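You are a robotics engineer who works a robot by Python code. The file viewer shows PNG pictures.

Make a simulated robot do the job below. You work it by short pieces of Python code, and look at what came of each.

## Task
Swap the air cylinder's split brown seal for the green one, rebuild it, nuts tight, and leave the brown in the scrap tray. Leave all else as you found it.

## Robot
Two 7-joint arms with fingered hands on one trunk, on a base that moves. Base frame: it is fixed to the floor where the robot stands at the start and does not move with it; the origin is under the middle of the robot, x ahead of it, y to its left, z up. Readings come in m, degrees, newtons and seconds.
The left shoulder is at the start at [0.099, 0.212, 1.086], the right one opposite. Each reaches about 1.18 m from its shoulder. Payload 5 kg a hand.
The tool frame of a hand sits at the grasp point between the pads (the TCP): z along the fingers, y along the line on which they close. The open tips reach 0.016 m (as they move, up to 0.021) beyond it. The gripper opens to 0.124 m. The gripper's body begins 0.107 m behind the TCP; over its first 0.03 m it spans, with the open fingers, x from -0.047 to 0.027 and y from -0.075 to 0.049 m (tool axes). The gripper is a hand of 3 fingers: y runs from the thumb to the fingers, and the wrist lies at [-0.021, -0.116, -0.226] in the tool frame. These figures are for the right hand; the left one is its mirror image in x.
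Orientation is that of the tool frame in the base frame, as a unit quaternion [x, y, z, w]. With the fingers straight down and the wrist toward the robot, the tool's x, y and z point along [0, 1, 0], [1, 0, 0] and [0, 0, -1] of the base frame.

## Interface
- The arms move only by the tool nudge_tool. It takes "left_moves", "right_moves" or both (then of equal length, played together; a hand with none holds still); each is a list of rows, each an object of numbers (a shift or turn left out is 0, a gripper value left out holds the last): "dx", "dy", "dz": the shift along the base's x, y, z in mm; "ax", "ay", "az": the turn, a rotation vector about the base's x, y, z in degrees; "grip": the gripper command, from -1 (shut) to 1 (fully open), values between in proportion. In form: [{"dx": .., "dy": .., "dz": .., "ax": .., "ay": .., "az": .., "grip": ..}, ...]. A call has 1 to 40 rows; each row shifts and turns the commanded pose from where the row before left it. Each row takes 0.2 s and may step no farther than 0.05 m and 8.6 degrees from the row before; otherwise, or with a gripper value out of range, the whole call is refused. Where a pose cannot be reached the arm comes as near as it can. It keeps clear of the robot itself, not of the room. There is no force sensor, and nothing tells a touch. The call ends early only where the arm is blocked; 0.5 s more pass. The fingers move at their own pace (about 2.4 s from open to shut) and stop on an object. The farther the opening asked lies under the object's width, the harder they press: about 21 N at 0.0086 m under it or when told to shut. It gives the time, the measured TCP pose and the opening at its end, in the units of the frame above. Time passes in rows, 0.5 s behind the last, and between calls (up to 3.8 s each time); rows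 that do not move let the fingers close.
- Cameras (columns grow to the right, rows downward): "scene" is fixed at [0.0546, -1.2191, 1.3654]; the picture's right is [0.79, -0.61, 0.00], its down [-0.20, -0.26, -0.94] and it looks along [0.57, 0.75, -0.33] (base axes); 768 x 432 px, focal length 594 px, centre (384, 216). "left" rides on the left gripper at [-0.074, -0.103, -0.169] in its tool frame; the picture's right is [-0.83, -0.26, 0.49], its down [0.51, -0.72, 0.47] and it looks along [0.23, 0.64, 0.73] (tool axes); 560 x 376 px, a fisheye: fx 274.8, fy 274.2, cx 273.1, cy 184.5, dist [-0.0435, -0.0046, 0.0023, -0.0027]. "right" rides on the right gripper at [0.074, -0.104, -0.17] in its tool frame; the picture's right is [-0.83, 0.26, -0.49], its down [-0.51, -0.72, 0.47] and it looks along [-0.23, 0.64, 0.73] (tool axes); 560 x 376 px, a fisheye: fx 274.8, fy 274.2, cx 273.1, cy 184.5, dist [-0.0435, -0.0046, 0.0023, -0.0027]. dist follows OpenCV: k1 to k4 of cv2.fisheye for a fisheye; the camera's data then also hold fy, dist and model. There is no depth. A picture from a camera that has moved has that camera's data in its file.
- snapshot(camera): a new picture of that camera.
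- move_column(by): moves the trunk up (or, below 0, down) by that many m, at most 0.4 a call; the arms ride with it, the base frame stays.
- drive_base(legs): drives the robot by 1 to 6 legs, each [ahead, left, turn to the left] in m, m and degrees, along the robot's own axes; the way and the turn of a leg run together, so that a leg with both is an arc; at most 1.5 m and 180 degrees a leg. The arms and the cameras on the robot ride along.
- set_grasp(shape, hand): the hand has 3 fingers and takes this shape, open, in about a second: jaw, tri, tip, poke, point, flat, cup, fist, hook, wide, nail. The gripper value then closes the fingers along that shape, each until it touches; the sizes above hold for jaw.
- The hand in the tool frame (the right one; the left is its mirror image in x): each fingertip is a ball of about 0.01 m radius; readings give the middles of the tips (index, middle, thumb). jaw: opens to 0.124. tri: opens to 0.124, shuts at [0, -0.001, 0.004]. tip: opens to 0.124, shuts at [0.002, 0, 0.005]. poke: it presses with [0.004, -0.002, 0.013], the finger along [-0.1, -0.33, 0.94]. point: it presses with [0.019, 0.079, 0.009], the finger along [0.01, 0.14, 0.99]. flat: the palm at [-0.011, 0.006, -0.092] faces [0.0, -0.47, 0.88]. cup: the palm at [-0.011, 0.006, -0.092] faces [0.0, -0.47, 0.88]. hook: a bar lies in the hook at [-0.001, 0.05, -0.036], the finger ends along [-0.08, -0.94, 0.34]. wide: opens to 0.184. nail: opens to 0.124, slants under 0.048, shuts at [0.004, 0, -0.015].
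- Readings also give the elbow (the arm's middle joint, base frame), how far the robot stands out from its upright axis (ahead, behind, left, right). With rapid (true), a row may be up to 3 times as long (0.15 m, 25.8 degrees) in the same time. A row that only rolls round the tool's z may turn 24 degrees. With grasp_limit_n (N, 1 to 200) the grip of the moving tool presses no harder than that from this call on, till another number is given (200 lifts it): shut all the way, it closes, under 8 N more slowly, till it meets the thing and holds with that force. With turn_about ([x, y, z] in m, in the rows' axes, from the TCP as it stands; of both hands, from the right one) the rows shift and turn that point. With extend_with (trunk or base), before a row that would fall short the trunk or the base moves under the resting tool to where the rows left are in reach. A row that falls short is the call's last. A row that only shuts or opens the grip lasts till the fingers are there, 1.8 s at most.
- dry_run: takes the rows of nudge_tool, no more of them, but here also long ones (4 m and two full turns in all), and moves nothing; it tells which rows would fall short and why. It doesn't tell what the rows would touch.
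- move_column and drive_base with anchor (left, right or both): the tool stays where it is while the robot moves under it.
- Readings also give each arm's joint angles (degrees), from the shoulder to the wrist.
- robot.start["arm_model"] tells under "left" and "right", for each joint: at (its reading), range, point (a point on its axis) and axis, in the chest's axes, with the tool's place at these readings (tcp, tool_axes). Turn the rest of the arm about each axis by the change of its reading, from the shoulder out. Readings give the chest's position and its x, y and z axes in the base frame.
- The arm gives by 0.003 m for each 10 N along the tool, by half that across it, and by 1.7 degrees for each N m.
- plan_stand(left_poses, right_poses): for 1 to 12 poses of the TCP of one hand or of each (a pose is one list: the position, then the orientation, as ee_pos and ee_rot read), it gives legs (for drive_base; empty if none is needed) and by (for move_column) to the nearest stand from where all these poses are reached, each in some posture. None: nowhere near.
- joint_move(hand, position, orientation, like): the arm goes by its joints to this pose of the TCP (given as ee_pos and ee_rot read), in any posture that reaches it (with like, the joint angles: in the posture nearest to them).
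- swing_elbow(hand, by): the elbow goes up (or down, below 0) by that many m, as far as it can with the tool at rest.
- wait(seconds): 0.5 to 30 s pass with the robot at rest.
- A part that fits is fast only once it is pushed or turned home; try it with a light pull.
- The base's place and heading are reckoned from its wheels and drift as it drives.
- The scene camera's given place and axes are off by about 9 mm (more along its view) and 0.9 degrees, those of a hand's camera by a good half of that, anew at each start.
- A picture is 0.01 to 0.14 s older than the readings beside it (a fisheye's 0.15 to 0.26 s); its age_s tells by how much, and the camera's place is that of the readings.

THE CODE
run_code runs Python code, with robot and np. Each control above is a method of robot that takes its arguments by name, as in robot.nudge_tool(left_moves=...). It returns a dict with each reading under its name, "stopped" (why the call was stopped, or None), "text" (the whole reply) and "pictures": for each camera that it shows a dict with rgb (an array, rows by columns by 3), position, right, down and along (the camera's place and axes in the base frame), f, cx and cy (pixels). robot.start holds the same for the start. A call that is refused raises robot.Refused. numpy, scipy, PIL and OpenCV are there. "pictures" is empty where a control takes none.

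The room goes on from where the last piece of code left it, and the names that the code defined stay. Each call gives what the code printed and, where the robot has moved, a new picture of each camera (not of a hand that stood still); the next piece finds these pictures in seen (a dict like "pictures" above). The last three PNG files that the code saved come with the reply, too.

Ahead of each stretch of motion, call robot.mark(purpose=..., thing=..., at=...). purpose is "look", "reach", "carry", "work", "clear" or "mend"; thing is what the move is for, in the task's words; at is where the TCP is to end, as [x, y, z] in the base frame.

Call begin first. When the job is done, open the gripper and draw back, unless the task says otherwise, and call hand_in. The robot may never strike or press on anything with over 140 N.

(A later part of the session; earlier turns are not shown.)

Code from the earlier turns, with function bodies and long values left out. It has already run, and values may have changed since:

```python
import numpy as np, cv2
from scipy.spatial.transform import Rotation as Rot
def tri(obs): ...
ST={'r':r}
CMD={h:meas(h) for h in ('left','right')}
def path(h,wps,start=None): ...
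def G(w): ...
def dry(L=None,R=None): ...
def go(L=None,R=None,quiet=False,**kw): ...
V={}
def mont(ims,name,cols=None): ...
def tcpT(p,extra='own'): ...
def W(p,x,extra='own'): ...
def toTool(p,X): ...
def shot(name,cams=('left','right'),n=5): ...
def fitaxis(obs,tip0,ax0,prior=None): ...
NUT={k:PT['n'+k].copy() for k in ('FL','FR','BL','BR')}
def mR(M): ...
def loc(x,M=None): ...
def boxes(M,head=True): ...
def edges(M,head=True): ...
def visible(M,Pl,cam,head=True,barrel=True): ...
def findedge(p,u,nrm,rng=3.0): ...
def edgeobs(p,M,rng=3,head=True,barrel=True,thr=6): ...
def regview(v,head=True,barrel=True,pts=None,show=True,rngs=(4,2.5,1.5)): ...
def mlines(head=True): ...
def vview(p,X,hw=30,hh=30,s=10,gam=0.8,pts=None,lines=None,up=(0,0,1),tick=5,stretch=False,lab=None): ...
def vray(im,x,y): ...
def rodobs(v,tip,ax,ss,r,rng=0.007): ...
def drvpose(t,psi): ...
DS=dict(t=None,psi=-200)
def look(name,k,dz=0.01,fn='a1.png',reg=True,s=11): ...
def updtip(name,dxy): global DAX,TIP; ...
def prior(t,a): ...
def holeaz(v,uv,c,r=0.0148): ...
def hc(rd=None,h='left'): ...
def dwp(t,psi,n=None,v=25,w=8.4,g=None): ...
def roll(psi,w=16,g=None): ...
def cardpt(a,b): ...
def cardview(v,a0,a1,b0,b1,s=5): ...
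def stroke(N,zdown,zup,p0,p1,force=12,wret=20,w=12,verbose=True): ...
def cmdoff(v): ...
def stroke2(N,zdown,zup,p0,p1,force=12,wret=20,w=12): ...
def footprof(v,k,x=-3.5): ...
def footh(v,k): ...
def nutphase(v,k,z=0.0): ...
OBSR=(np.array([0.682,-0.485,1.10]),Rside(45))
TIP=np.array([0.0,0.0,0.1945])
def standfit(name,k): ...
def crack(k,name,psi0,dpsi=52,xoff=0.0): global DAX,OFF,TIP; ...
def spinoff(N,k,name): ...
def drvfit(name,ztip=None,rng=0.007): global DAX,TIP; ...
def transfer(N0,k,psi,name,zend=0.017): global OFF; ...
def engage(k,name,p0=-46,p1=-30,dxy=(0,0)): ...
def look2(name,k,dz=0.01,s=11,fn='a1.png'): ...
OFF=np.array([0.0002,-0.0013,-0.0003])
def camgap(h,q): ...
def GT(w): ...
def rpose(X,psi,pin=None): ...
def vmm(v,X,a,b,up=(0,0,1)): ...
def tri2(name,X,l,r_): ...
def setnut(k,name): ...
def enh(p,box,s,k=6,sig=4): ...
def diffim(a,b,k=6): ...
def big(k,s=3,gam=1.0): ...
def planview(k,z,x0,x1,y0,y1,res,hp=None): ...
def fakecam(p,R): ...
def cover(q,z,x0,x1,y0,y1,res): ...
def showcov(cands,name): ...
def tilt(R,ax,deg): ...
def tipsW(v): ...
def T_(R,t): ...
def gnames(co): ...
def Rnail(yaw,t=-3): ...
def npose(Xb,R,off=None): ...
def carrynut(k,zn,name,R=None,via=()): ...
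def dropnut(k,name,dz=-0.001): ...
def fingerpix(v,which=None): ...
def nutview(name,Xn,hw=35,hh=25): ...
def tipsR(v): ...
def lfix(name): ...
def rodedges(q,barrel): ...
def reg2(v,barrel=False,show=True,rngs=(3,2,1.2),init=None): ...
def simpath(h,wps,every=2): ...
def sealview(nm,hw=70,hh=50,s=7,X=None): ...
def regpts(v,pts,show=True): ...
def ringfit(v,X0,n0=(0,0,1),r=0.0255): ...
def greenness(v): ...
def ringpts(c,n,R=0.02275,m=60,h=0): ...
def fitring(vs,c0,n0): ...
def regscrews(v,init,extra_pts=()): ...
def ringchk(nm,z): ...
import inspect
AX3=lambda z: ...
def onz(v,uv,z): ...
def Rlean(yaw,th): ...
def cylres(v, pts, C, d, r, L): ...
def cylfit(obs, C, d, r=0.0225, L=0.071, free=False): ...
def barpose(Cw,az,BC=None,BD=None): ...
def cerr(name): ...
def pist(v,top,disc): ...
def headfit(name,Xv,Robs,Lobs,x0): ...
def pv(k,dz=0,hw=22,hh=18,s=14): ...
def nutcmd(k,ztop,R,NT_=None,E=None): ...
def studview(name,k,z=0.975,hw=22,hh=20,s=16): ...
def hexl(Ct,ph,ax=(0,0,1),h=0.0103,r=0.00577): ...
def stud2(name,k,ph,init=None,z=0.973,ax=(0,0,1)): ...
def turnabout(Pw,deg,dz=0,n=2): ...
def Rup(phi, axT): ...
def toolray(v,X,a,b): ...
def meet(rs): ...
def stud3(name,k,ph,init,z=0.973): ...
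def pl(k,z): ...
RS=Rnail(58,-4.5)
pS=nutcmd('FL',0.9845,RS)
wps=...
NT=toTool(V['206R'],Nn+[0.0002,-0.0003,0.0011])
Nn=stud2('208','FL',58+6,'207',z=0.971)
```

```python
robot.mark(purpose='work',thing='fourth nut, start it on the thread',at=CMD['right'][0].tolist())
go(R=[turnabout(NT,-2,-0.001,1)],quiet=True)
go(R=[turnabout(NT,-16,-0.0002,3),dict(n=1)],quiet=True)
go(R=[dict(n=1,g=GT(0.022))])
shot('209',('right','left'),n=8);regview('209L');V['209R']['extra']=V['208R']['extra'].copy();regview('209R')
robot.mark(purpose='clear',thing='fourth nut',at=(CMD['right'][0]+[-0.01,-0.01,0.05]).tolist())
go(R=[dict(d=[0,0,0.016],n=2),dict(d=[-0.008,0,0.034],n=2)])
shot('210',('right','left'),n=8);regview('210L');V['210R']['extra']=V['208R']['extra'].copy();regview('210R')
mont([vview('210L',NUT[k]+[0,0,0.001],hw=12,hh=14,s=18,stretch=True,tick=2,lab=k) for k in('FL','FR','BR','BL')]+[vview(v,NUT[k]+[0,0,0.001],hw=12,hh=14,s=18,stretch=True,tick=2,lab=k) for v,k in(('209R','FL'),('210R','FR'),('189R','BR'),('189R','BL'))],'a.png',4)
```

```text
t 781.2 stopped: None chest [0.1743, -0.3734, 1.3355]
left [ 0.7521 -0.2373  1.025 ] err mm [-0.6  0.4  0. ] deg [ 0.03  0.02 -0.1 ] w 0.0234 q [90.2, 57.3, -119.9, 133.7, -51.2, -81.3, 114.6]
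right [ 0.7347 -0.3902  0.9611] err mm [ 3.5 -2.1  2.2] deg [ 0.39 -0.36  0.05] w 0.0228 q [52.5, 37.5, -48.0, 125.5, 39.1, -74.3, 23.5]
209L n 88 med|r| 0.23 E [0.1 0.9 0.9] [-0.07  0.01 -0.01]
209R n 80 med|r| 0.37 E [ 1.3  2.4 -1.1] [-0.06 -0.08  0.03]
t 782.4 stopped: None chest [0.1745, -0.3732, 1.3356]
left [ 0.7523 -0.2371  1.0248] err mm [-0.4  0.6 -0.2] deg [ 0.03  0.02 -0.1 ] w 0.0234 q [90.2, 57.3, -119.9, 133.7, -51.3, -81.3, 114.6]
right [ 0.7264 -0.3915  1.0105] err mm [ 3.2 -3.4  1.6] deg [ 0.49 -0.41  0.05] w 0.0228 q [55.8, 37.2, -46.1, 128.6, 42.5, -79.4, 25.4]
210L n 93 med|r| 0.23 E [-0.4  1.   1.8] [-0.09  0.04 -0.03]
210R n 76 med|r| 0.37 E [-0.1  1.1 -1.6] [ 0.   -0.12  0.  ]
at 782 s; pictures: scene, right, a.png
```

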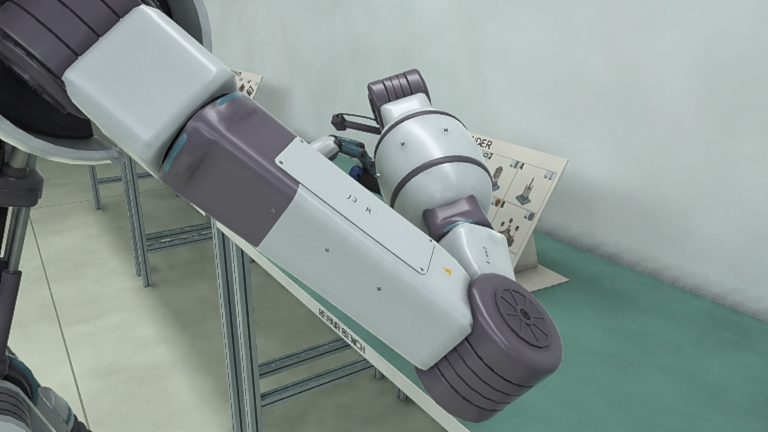

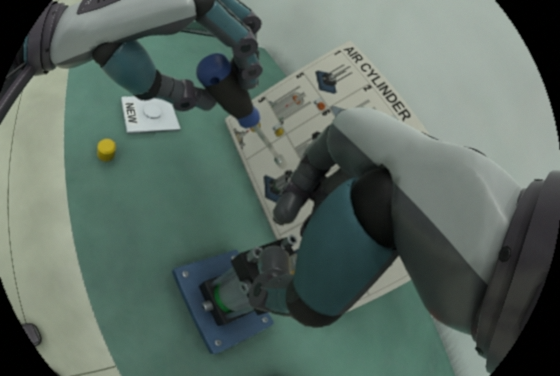

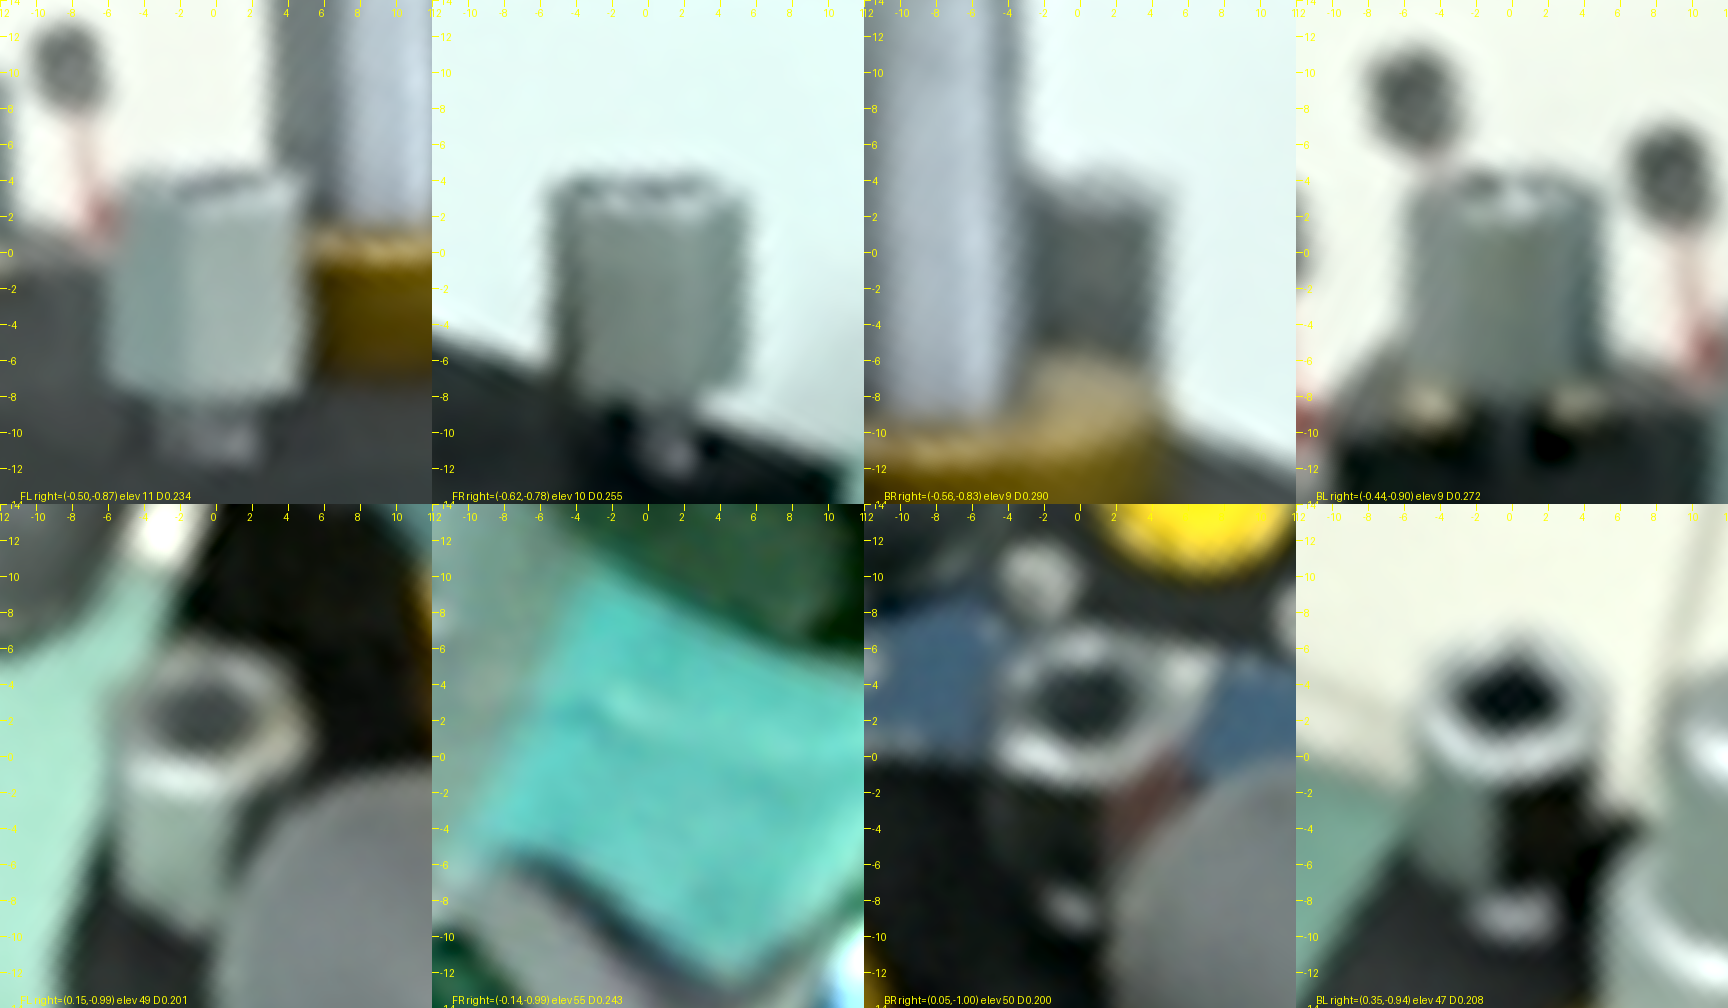

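```python
rows=[]
for k in V:
    if k[-1]=='L' and 'read' in V[k]:
        n_=''.join(c for c in k if c.isdigit())
        if 20<=int(n_)<=66:
            rd=V[k]['read'];R=Rot.from_quat(rd['left_ee_rot']).as_matrix()
            rows.append(k);print(k,rd['clock'],np.round(rd['left_ee_pos'],3),'psi',round(np.degrees(np.arctan2(R[1,1],R[0,1]))),'zz',round(R[2,2],2),rd['left_grip_width'],hc(rd),[int(x) for x in rd['left_joint angles']],'R:',np.round(rd['right_ee_pos'],3))
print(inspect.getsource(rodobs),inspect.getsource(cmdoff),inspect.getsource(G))
```

```text
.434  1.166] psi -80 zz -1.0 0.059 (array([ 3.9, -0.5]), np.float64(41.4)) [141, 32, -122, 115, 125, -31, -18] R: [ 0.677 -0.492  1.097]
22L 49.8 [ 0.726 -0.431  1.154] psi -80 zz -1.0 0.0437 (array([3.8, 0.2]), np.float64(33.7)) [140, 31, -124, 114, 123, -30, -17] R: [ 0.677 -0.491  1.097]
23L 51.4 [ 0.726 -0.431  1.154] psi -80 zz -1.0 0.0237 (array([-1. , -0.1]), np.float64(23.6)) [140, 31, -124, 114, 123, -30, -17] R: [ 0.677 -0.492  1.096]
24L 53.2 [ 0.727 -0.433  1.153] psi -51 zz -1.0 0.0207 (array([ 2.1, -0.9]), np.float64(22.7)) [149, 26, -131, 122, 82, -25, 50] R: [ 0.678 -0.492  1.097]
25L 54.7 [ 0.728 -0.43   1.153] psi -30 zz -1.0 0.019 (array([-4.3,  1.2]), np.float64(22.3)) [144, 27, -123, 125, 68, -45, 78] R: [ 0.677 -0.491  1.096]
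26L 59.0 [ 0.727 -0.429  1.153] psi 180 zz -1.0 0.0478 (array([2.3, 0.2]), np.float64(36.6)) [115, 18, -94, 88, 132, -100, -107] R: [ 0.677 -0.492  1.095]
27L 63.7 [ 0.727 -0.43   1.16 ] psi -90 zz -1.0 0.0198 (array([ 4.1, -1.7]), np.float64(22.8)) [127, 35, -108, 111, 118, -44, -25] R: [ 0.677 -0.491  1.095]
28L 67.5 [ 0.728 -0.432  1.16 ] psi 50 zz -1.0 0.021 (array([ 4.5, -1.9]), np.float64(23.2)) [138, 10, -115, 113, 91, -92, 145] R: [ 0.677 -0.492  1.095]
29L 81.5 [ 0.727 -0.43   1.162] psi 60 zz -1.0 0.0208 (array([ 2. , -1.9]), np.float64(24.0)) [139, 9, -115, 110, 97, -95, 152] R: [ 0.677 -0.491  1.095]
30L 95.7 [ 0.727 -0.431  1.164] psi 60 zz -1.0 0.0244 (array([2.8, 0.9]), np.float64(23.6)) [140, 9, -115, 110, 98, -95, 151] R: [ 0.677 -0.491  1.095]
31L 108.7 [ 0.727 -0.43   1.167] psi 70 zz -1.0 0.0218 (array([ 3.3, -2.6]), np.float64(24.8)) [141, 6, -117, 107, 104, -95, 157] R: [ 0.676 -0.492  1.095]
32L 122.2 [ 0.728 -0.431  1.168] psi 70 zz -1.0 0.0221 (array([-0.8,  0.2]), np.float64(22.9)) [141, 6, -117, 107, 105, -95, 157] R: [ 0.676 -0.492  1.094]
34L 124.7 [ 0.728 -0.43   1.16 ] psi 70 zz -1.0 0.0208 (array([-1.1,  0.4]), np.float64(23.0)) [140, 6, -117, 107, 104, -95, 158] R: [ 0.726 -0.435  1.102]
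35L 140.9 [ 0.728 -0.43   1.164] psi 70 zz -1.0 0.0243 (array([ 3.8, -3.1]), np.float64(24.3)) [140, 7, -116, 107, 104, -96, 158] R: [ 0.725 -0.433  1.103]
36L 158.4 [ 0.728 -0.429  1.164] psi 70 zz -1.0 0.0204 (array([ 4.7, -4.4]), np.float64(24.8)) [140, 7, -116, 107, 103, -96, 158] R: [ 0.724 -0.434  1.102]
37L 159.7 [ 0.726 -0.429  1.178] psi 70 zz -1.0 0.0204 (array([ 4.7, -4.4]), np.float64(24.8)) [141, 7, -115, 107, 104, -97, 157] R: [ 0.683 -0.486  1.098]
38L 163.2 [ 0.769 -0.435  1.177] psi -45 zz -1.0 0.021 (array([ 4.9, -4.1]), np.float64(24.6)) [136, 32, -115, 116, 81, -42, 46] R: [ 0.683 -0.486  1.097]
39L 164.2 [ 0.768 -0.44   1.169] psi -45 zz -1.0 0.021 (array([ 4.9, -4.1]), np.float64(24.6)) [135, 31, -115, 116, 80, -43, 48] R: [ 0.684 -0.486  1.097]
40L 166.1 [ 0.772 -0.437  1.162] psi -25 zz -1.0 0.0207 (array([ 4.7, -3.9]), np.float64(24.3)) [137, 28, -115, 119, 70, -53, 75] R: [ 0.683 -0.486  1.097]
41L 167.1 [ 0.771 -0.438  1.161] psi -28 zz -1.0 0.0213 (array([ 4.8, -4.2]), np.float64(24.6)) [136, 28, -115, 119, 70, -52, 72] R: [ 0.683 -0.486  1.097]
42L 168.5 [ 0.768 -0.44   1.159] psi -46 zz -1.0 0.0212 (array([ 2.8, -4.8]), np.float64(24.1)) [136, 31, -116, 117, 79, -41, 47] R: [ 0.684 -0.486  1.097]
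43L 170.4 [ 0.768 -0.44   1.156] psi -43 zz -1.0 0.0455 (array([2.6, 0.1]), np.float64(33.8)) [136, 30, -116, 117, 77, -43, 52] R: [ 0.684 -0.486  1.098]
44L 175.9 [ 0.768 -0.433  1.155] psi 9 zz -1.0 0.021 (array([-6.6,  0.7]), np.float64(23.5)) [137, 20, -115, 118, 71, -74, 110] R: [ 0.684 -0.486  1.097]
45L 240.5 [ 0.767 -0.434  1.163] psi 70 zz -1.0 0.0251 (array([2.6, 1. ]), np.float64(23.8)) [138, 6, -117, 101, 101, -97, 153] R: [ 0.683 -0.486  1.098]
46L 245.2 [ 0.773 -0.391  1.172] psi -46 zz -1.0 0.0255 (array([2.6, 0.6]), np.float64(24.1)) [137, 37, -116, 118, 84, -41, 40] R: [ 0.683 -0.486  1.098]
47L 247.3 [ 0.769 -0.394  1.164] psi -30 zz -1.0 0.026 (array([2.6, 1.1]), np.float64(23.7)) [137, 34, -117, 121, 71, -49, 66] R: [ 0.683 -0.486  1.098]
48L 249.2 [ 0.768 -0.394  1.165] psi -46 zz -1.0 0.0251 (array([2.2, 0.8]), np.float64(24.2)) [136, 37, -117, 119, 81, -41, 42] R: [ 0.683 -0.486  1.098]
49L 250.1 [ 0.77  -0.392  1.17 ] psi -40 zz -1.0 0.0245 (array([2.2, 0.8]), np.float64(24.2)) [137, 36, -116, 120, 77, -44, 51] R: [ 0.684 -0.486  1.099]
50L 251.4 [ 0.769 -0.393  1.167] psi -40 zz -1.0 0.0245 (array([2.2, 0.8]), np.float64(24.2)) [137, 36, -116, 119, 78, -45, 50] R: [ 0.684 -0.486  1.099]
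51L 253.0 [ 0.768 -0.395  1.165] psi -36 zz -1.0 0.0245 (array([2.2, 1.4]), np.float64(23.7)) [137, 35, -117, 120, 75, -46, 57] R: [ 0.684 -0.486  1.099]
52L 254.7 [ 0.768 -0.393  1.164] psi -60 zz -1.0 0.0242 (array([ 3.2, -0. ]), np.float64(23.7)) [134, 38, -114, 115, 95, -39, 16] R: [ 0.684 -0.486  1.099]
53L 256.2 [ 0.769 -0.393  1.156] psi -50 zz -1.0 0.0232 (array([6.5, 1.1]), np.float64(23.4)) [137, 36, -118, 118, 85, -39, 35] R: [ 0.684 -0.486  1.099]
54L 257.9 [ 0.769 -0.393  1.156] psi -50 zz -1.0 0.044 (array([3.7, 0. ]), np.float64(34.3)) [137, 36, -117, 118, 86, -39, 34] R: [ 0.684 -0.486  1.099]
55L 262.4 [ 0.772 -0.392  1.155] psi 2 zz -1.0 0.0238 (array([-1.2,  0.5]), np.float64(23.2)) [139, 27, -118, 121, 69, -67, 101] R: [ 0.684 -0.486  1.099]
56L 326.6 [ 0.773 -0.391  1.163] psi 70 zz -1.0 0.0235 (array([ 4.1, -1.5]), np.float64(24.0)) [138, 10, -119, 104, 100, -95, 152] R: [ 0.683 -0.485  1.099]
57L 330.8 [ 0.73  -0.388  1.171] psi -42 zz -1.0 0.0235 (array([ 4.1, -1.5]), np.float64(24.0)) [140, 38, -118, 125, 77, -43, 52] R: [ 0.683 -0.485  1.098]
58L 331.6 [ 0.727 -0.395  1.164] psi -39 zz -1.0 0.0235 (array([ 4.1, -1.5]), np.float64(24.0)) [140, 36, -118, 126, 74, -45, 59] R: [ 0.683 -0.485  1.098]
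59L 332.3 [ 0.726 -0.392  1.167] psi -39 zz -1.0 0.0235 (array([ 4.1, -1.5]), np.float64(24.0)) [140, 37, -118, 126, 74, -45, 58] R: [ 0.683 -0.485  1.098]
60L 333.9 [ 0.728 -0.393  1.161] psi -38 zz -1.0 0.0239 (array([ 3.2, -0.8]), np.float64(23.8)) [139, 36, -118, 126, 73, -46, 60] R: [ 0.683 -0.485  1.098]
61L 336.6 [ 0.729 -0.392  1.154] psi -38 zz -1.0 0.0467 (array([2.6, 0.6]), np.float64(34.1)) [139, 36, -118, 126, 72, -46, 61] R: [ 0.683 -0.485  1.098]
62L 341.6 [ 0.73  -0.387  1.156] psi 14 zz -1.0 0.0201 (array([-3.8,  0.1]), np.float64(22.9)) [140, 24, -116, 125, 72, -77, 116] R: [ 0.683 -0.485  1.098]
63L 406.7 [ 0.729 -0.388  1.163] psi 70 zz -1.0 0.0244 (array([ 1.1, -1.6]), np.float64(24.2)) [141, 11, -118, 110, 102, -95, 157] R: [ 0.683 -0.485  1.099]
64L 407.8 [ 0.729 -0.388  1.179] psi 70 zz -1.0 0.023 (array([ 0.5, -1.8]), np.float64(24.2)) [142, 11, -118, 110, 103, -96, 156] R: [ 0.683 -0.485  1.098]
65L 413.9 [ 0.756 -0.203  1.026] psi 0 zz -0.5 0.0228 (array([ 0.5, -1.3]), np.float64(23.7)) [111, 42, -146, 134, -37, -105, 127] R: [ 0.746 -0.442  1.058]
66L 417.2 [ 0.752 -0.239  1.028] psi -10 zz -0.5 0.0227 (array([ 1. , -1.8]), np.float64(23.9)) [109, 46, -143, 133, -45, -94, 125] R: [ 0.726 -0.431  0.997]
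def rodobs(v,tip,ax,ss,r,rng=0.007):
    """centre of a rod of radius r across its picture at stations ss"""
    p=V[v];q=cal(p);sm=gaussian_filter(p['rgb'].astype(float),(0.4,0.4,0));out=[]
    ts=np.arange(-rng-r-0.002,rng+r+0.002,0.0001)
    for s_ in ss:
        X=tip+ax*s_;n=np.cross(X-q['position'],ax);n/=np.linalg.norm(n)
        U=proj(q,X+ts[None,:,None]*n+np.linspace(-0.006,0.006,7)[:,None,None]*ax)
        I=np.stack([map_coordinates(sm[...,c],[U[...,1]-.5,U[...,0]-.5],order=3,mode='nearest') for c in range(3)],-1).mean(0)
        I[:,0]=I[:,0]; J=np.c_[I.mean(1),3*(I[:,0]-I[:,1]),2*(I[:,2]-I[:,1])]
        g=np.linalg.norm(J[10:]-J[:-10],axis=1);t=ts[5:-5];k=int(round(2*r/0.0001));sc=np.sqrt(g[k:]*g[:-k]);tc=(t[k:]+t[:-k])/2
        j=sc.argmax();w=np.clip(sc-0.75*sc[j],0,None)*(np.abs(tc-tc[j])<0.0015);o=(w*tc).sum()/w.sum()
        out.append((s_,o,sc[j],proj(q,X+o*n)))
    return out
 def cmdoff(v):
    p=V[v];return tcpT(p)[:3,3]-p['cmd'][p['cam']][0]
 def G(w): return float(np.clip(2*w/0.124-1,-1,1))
at 782 s; pictures: none, as the robot has not moved
```

```python
ks=['22L','42L','53L','60L','63L','210L']
ims=[]
for k in ks:
    T=tcpT(V[k]);c=np.r_[hc(V[k]['read'])[0]/1000,-0.03]
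    lns=[W(V[k],np.array([c+[0.0125*np.cos(a),0.0125*np.sin(a),z] for z in(-0.012,0.012)])) for a in np.radians(np.arange(0,360,30)) if np.cos(a-np.arctan2(-0.103,-0.074))>0]
    ims.append(vview(k,W(V[k],c),hw=25,hh=25,s=12,up=tuple(-T[:3,2]),lab=k,gam=0.5,tick=5))
mont(ims,'a.png',3)
```

```text
at 782 s; pictures: a.png
```

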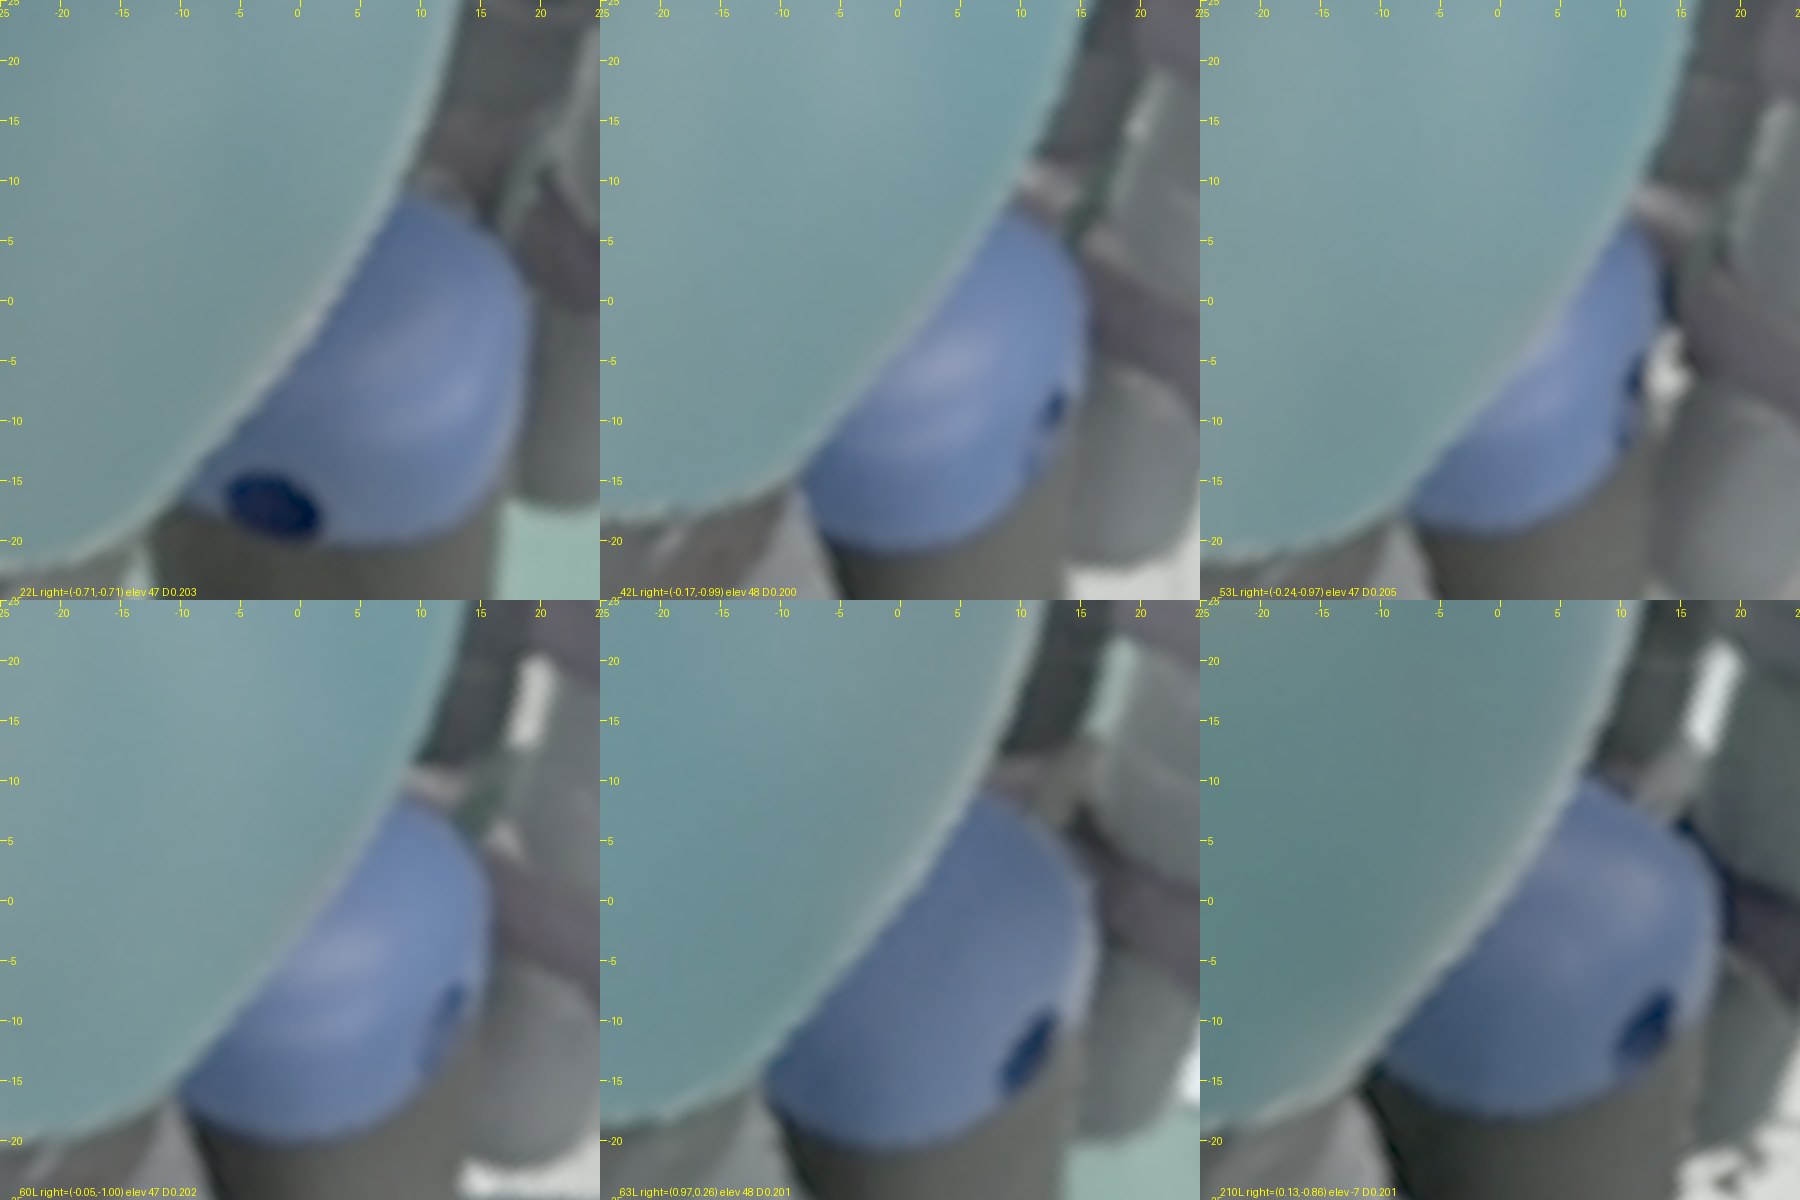

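```python
print(OBSR)
wR=[dict(p=[0.70,-0.45,1.06],R=Rnail(55,-4.5)),dict(p=OBSR[0],R=OBSR[1])]
simpath('right',wR,3)
# driver axis in the left tool, from the left picture + right picture
tipw=W(V['210L'],TIP);print('nominal tip',tipw)
ims=[vview(v,W(V['210L'],[0,0,0.12]),hw=110,hh=80,s=4,pts=[tipw,W(V['210L'],[0,0,0])],lab=v) for v in('210R','210L')]
mont(ims,'a.png')
```

```text
(array([ 0.682, -0.485,  1.1  ]), Rotation.from_matrix(array([[ 0.    , -0.7071,  0.7071],
                            [ 0.    ,  0.7071,  0.7071],
                            [-1.    ,  0.    ,  0.    ]])))
0 [ 0.715 -0.409  1.026] q [ 57.  40. -45. 130.  49. -78.  21.] elbow [ 0.46 -0.88  1.05] wrist [ 0.64 -0.52  1.24] e 0.0 (np.float64(0.11), np.float64(0.018))
3 [ 0.699 -0.452  1.063] q [ 56.  49. -40. 133.  62. -71.   4.] elbow [ 0.42 -0.93  1.09] wrist [ 0.62 -0.58  1.27] e 0.0 (np.float64(0.111), np.float64(-0.005))
6 [ 0.695 -0.459  1.071] q [ 49.  55. -37. 137.  59. -54. -14.] elbow [ 0.37 -0.97  1.1 ] wrist [ 0.59 -0.61  1.25] e 0.0 (np.float64(0.11), np.float64(-0.011))
9 [ 0.692 -0.466  1.079] q [ 43.  63. -37. 139.  63. -33. -38.] elbow [ 0.32 -1.    1.13] wrist [ 0.56 -0.64  1.21] e 0.0 (np.float64(0.111), np.float64(-0.0))
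12 [ 0.688 -0.473  1.087] q [ 44.  71. -46. 136. 101. -14. -95.] elbow [ 0.3  -1.03  1.18] wrist [ 0.56 -0.68  1.17] e 0.0 (np.float64(0.107), np.float64(0.029))
15 [ 0.684 -0.48   1.095] q [  23.   62.  -22.  131.  130.  -31. -147.] elbow [ 0.25 -1.    1.1 ] wrist [ 0.58 -0.71  1.14] e 0.0001 (np.float64(0.107), np.float64(0.03))
17 [ 0.682 -0.485  1.1  ] q [  21.   56.  -16.  126.  134.  -45. -164.] elbow [ 0.24 -0.97  1.05] wrist [ 0.6  -0.73  1.12] e 0.0 (np.float64(0.105), np.float64(0.037))
nominal tip [ 0.9166 -0.266   0.9291]
at 782 s; pictures: a.png
```

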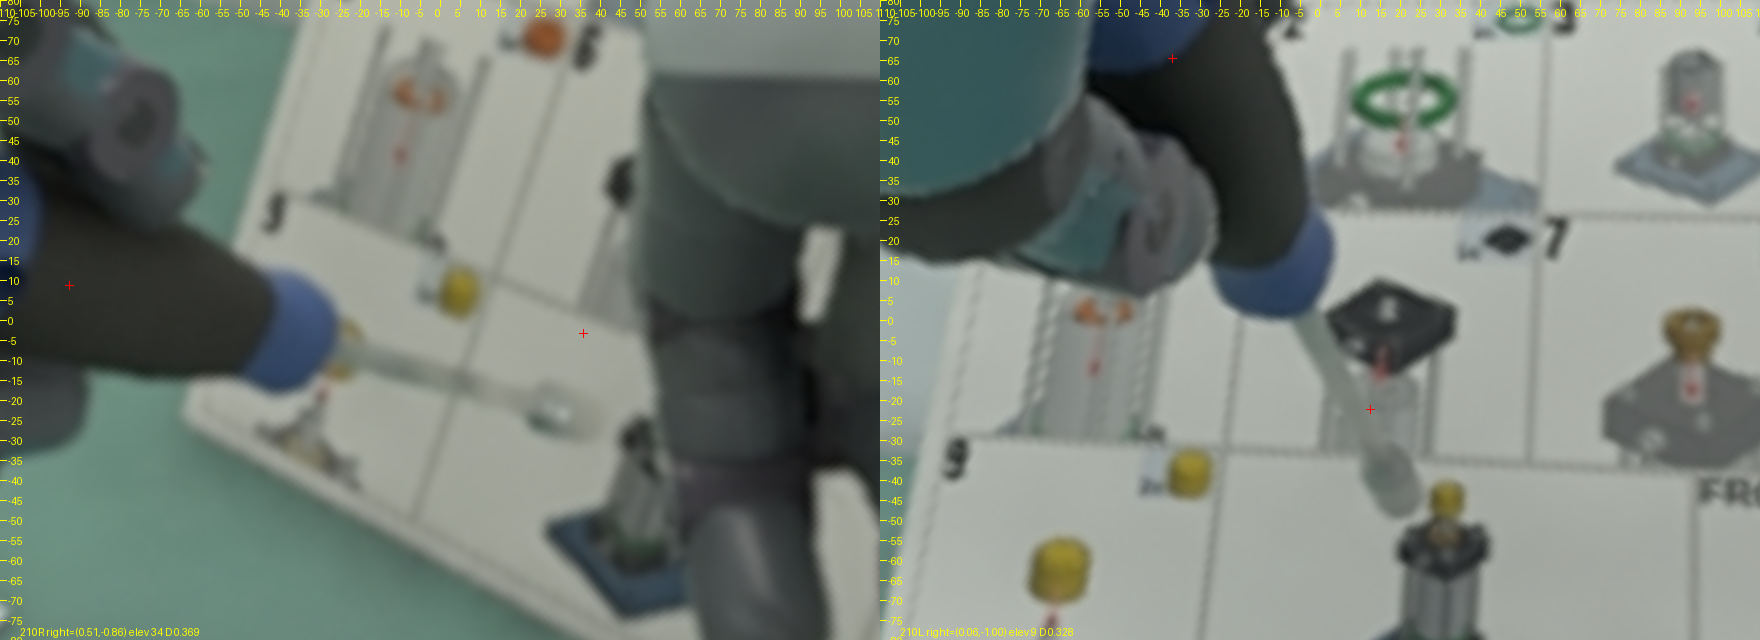

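```python
Xd=W(V['210L'],[0,0,0.12])
Pt_,r1=tri([vmm('210R',Xd,38.5,-25.5),vmm('210L',Xd,20,-45)]);Pc_,r2=tri([vmm('210R',Xd,-28,-5.5),vmm('210L',Xd,-5.5,6)])
tt=toTool(V['210L'],Pt_);tc=toTool(V['210L'],Pc_);print(tt,r1,tc,r2,hc())
g=np.r_[hc()[0]/1000,0.004];dx=(g-tt)/np.linalg.norm(g-tt);print(dx,np.linalg.norm(g-tt),tt+dx*np.linalg.norm(tt-tc))
TIP=tt;DAX=dx
for k in ['22L','38L','46L','57L','60L']: print(k,[int(x) for x in V[k]['read']['right_joint angles']],V[k]['read']['right_shape'],V[k]['read']['right_grip_width'],cmdoff(k),V[k]['read']['chest position'])
pL,RL=drvpose(NUT['FL']+[0,0,0.03],-61)
p0,R0=CMD['left']
wL=[dict(p=[0.735,-0.245,1.10],R=Rot.from_rotvec(0.25*(RL*R0.inv()).as_rotvec())*R0),dict(p=pL+[0,0.04,0.015],R=RL),dict(p=pL)]
simpath('left',wL,2)
rows,_=path('left',wL);p,R=CMD['left']
for r_ in rows:
    p=p+np.array([r_['dx'],r_['dy'],r_['dz']])/1000;R=Rot.from_rotvec(np.radians([r_['ax'],r_['ay'],r_['az']]))*R;print(np.round(p+R.apply(TIP),3),end=' ')
dry(L=wL)
```

```text
[-0.0095 -0.0247  0.2026] [array([-0. ,  0.5]), array([-0.5, -0.1])] [-0.0029 -0.0086  0.0787] [array([-0.,  2.]), array([-2.3, -0.5])] (array([ 1.1, -1.2]), np.float64(23.6))
[ 0.0531  0.1172 -0.9917] 0.20024959897095237 [-0.0029 -0.01    0.0786]
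22L [15, 36, 0, 126, 116, -62, -149] jaw 0.0192 [-0.0005 -0.0019 -0.0005] [0.1738, -0.3726, 1.3354]
38L [16, 36, -1, 125, 115, -62, -149] jaw 0.0421 [ 0.0005 -0.0008  0.0015] [0.1735, -0.3727, 1.3377]
46L [16, 36, -1, 125, 116, -62, -149] jaw 0.0421 [ 0.0018 -0.0006  0.0009] [0.1738, -0.3731, 1.3354]
57L [16, 36, -1, 125, 116, -61, -149] jaw 0.0421 [ 0.002  -0.0002  0.0027] [0.1733, -0.3737, 1.335]
60L [16, 36, -1, 125, 116, -61, -149] jaw 0.0421 [-0.0007 -0.0023  0.0013] [0.1745, -0.3729, 1.3366]
0 [ 0.747 -0.24   1.05 ] q [  95.   61. -120.  138.  -45.  -74.  111.] elbow [0.45 0.24 1.26] wrist [ 0.51 -0.16  1.08] e 0.0 (np.float64(0.025), np.float64(0.109))
2 [ 0.735 -0.245  1.1  ] q [ 106.   67. -119.  142.  -29.  -57.  102.] elbow [0.41 0.27 1.31] wrist [ 0.52 -0.14  1.16] e 0.0098 (np.float64(0.018), np.float64(0.11))
4 [ 0.733 -0.275  1.134] q [ 120.   66. -118.  142.    1.  -43.   85.] elbow [0.42 0.26 1.36] wrist [ 0.55 -0.14  1.25] e 0.0061 (np.float64(0.051), np.float64(0.099))
6 [ 0.732 -0.304  1.169] q [ 138.   59. -125.  138.   32.  -33.   67.] elbow [0.44 0.23 1.45] wrist [ 0.59 -0.17  1.33] e 0.0001 (np.float64(0.076), np.float64(0.082))
8 [ 0.73  -0.334  1.203] q [ 160.   42. -142.  130.   72.  -15.   43.] elbow [0.44 0.14 1.61] wrist [ 0.64 -0.2   1.4 ] e 0.0 (np.float64(0.097), np.float64(0.056))
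10 [ 0.729 -0.369  1.213] q [ 160.   34. -141.  125.  109.  -15.   11.] elbow [0.46 0.09 1.64] wrist [ 0.67 -0.24  1.42] e 0.0 (np.float64(0.104), np.float64(0.042))
11 [ 0.729 -0.389  1.205] q [ 161.   30. -142.  125.  107.  -11.   16.] elbow [0.47 0.05 1.66] wrist [ 0.67 -0.26  1.42] e 0.0 (np.float64(0.102), np.float64(0.044))
[ 0.895 -0.282  0.916] [ 0.878 -0.287  0.93 ] [ 0.859 -0.29   0.944] [ 0.842 -0.305  0.949] [ 0.823 -0.317  0.956] [ 0.804 -0.327  0.964] [ 0.785 -0.335  0.974] [ 0.766 -0.341  0.986] [ 0.747 -0.345  1.   ] [ 0.73  -0.347  1.016] [ 0.73  -0.367  1.009] [ 0.73  -0.387  1.001] 12 rows: every row is in reach
left fingertips at the last pose, as now bent (base frame): [[0.731, -0.412, 1.203], [0.751, -0.397, 1.205], [0.717, -0.368, 1.201]]
at 782 s; pictures: scene
```

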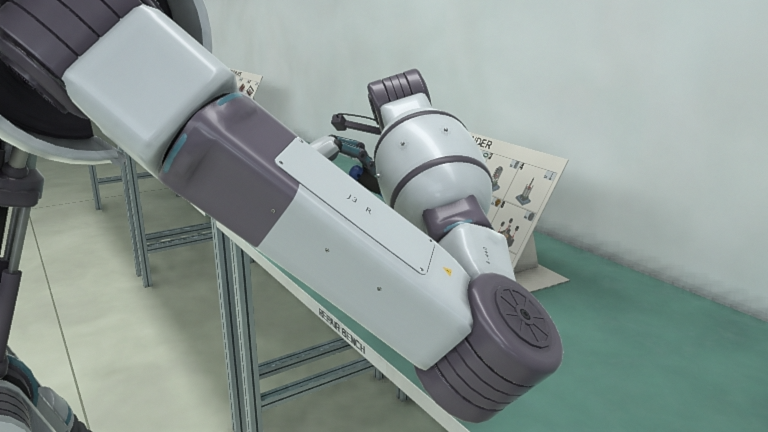

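```python
import inspect
wR=[dict(p=[0.70,-0.45,1.06],R=Rnail(55,-4.5)),dict(p=OBSR[0],R=OBSR[1])]
dry(R=wR);simpath('right',wR,2)
```

```text
18 rows: every row is in reach
right fingertips at the last pose, as now bent (base frame): [[0.66, -0.482, 1.097], [0.647, -0.531, 1.116], [0.688, -0.515, 1.099]]
0 [ 0.715 -0.409  1.026] q [ 57.  40. -45. 130.  49. -78.  21.] elbow [ 0.46 -0.88  1.05] wrist [ 0.64 -0.52  1.24] e 0.0 (np.float64(0.11), np.float64(0.018))
2 [ 0.7  -0.45  1.06] q [ 58.  47. -40. 130.  64. -76.   9.] elbow [ 0.44 -0.92  1.09] wrist [ 0.64 -0.57  1.28] e 0.0 (np.float64(0.111), np.float64(-0.001))
4 [ 0.698 -0.455  1.065] q [ 54.  51. -39. 135.  61. -66.  -2.] elbow [ 0.41 -0.94  1.09] wrist [ 0.61 -0.59  1.26] e 0.0 (np.float64(0.111), np.float64(-0.008))
6 [ 0.695 -0.459  1.071] q [ 49.  55. -37. 137.  59. -54. -14.] elbow [ 0.37 -0.97  1.1 ] wrist [ 0.59 -0.61  1.25] e 0.0 (np.float64(0.11), np.float64(-0.011))
8 [ 0.693 -0.464  1.076] q [ 45.  61. -37. 139.  61. -40. -29.] elbow [ 0.33 -0.99  1.12] wrist [ 0.57 -0.63  1.22] e 0.0 (np.float64(0.111), np.float64(-0.006))
10 [ 0.69  -0.469  1.081] q [ 43.  66. -40. 138.  68. -25. -50.] elbow [ 0.31 -1.01  1.15] wrist [ 0.56 -0.65  1.2 ] e 0.0001 (np.float64(0.111), np.float64(0.009))
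12 [ 0.688 -0.473  1.087] q [ 44.  71. -46. 136. 101. -14. -95.] elbow [ 0.3  -1.03  1.18] wrist [ 0.56 -0.68  1.17] e 0.0 (np.float64(0.107), np.float64(0.029))
14 [ 0.686 -0.478  1.092] q [  28.   66.  -28.  133.  126.  -24. -136.] elbow [ 0.26 -1.01  1.13] wrist [ 0.57 -0.7   1.15] e 0.0 (np.float64(0.107), np.float64(0.029))
16 [ 0.683 -0.483  1.097] q [  21.   58.  -18.  128.  132.  -38. -156.] elbow [ 0.24 -0.99  1.07] wrist [ 0.59 -0.72  1.13] e 0.0001 (np.float64(0.106), np.float64(0.033))
17 [ 0.682 -0.485  1.1  ] q [  21.   56.  -16.  126.  134.  -45. -164.] elbow [ 0.24 -0.97  1.05] wrist [ 0.6  -0.73  1.12] e 0.0 (np.float64(0.105), np.float64(0.037))
at 782 s; pictures: scene
```

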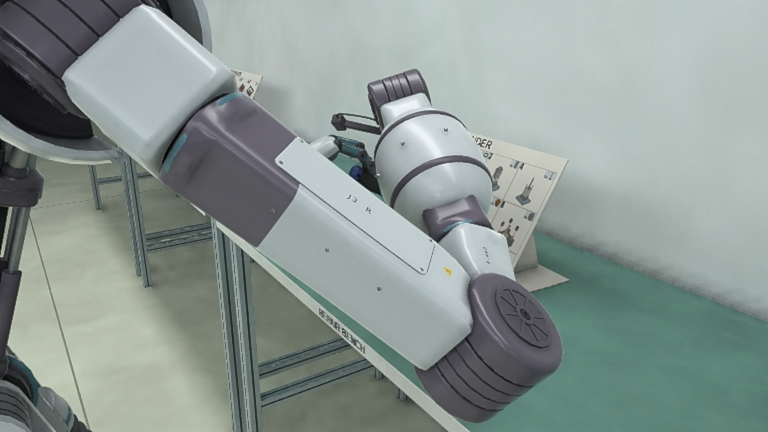

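```python
robot.mark(purpose="clear",thing="nut",at=list(OBSR[0]))
r=go(R=wR)
if not r['stopped']:
    ST['r']=robot.set_grasp(shape='jaw',hand='right')
    print(ST['r']['right_grip_width'],ST['r']['right_joint angles'])
```

```text
t 786.7 stopped: None chest [0.1746, -0.3736, 1.335]
left [ 0.7522 -0.2374  1.025 ] err mm [-0.5  0.3  0. ] deg [ 0.09 -0.05 -0.06] w 0.0234 q [90.3, 57.4, -119.9, 133.8, -51.2, -81.3, 114.5]
right [ 0.6856 -0.4881  1.1026] err mm [ 3.6 -3.1  2.6] deg [0.16 0.24 0.15] w 0.0228 q [19.1, 50.2, -10.8, 125.5, 128.3, -49.9, -158.2]
0.1154 [19.1, 50.2, -10.8, 125.6, 128.2, -49.9, -158.1]
at 788 s; pictures: scene, right
```

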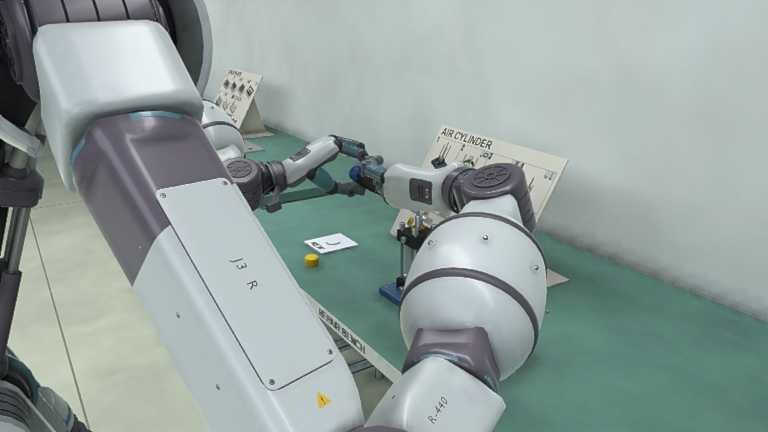

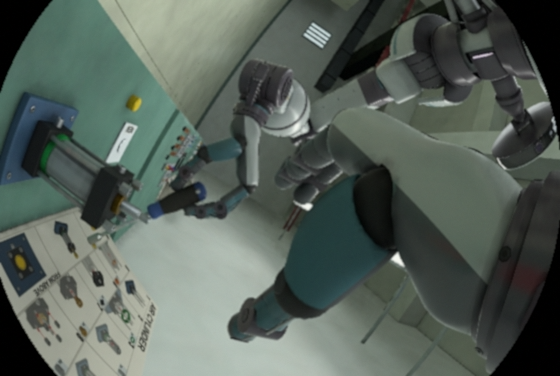

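```python
print(OFF,TIP,DAX)
pL,RL=drvpose(NUT['FL']+[0,0,0.03],-61)
R0=CMD['left'][1];R25=Rot.from_rotvec((RL*R0.inv()).as_rotvec()*0.25)*R0
wL=[dict(p=[0.735,-0.245,1.10],R=R25),dict(p=pL+[0,0.04,0.015],R=RL),dict(p=pL)]
dry(L=wL)
rows,_=path('left',wL);p,R=CMD['left']
for i,r in enumerate(rows):
    p=p+np.array([r['dx'],r['dy'],r['dz']])/1000;R=Rot.from_rotvec(np.radians([r['ax'],r['ay'],r['az']]))*R
    print(i,np.round(p,3),'tip',np.round(p+R.apply(TIP),3))
simpath('left',wL,3)
```

```text
[ 0.0002 -0.0013 -0.0003] [-0.0095 -0.0247  0.2026] [ 0.0531  0.1172 -0.9917]
12 rows: every row is in reach
left fingertips at the last pose, as now bent (base frame): [[0.731, -0.412, 1.203], [0.751, -0.398, 1.205], [0.718, -0.368, 1.2]]
0 [ 0.747 -0.24   1.05 ] tip [ 0.895 -0.282  0.916]
1 [ 0.741 -0.243  1.075] tip [ 0.878 -0.287  0.93 ]
2 [ 0.735 -0.245  1.1  ] tip [ 0.859 -0.29   0.944]
3 [ 0.734 -0.26   1.117] tip [ 0.842 -0.305  0.949]
4 [ 0.733 -0.275  1.134] tip [ 0.823 -0.317  0.956]
5 [ 0.732 -0.289  1.152] tip [ 0.804 -0.327  0.964]
6 [ 0.732 -0.304  1.169] tip [ 0.785 -0.335  0.974]
7 [ 0.731 -0.319  1.186] tip [ 0.766 -0.341  0.986]
8 [ 0.73  -0.334  1.203] tip [ 0.747 -0.345  1.   ]
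9 [ 0.729 -0.349  1.22 ] tip [ 0.73  -0.347  1.016]
10 [ 0.729 -0.369  1.213] tip [ 0.73  -0.367  1.009]
11 [ 0.729 -0.389  1.205] tip [ 0.73  -0.387  1.001]
0 [ 0.747 -0.24   1.05 ] q [  96.   61. -120.  138.  -45.  -74.  111.] elbow [0.45 0.24 1.26] wrist [ 0.51 -0.16  1.08] e 0.0 (np.float64(0.025), np.float64(0.109))
3 [ 0.734 -0.26   1.117] q [ 112.   68. -117.  142.  -15.  -48.   94.] elbow [0.41 0.27 1.33] wrist [ 0.54 -0.14  1.21] e 0.0122 (np.float64(0.037), np.float64(0.105))
6 [ 0.732 -0.304  1.169] q [ 138.   59. -125.  138.   33.  -33.   67.] elbow [0.44 0.23 1.45] wrist [ 0.59 -0.17  1.33] e 0.0001 (np.float64(0.076), np.float64(0.082))
9 [ 0.729 -0.349  1.22 ] q [ 160.   38. -139.  125.  111.  -18.    7.] elbow [0.45 0.12 1.62] wrist [ 0.67 -0.22  1.43] e 0.0 (np.float64(0.105), np.float64(0.038))
11 [ 0.729 -0.389  1.205] q [ 161.   30. -142.  125.  107.  -11.   16.] elbow [0.47 0.06 1.66] wrist [ 0.67 -0.26  1.42] e 0.0 (np.float64(0.102), np.float64(0.044))
at 790 s; pictures: scene
```

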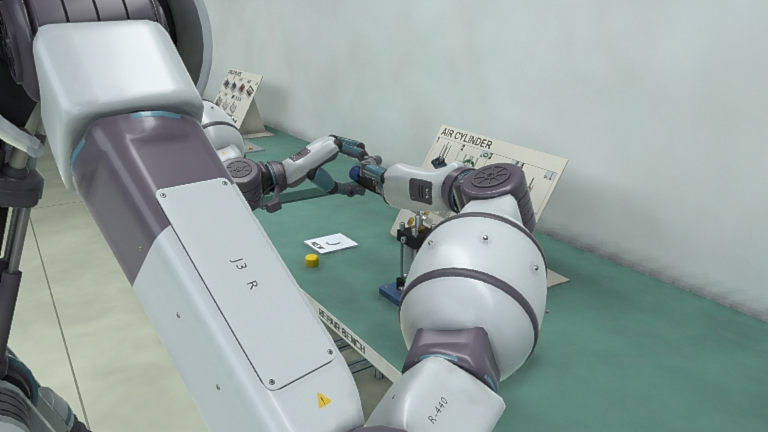

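```python
robot.mark(purpose="reach",thing="nut",at=list(pL))
wL=[dict(p=[0.735,-0.245,1.10],R=R25,w=7),dict(p=pL+[0,0.04,0.015],R=RL,w=7),dict(p=pL,n=3),dict(n=1)]
r=go(L=wL,R=[dict(n=1,g=G(0.044))])
DS.update(t=NUT['FL']+[0,0,0.03],psi=-61)
shot('211');regview('211L');regview('211R');print(hc())
tip,ax=drvfit('211')
k='FL';vl=[np.array([NUT[k]+[0,0,z] for z in (-0.01,0.12)])]
mont([vview('211L',NUT[k]+[0,0,0.025],30,40,9,lines=vl,pts=[NUT[k],tip],stretch=True),vview('211R',NUT[k]+[0,0,0.02],45,40,9,lines=vl,pts=[NUT[k],tip],stretch=True)],'a1.png')
```

```text
t 793.7 stopped: None chest [0.1734, -0.3728, 1.3372]
left [ 0.7289 -0.3897  1.2076] err mm [-0.1 -1.2  2.2] deg [-0.18 -0.23  0.13] w 0.0209 q [144.0, 41.6, -121.1, 124.5, 89.8, -30.3, 24.3]
right [ 0.6853 -0.4869  1.1033] err mm [ 3.3 -1.9  3.3] deg [-0.09  0.22  0.26] w 0.0447 q [18.9, 50.0, -10.8, 125.4, 128.0, -50.1, -158.1]
211L n 73 med|r| 0.14 E [0.4 0.3 0. ] [ 0.04 -0.04 -0.02]
211R n 98 med|r| 0.27 E [-2.1  1.1 -0.5] [-0.01 -0.    0.02]
(array([ 1.3, -1.5]), np.float64(23.9))
211L [-5.   4.3  4.4  4.6  3.8  4.2]
211R [-0.5 -2.1 -2.  -2.  -1.9 -1.9 -1.8 -0.6 -1. ]
tip [ 0.7268 -0.393   1.0031] ax [0.0083 0.0249 0.9997] TIP [-0.015  -0.0222  0.2026] DAX [ 0.0754  0.1038 -0.9917] grip [-0.0004 -0.0021  0.0102]
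at 794 s; pictures: scene, right, left, a1.png
```

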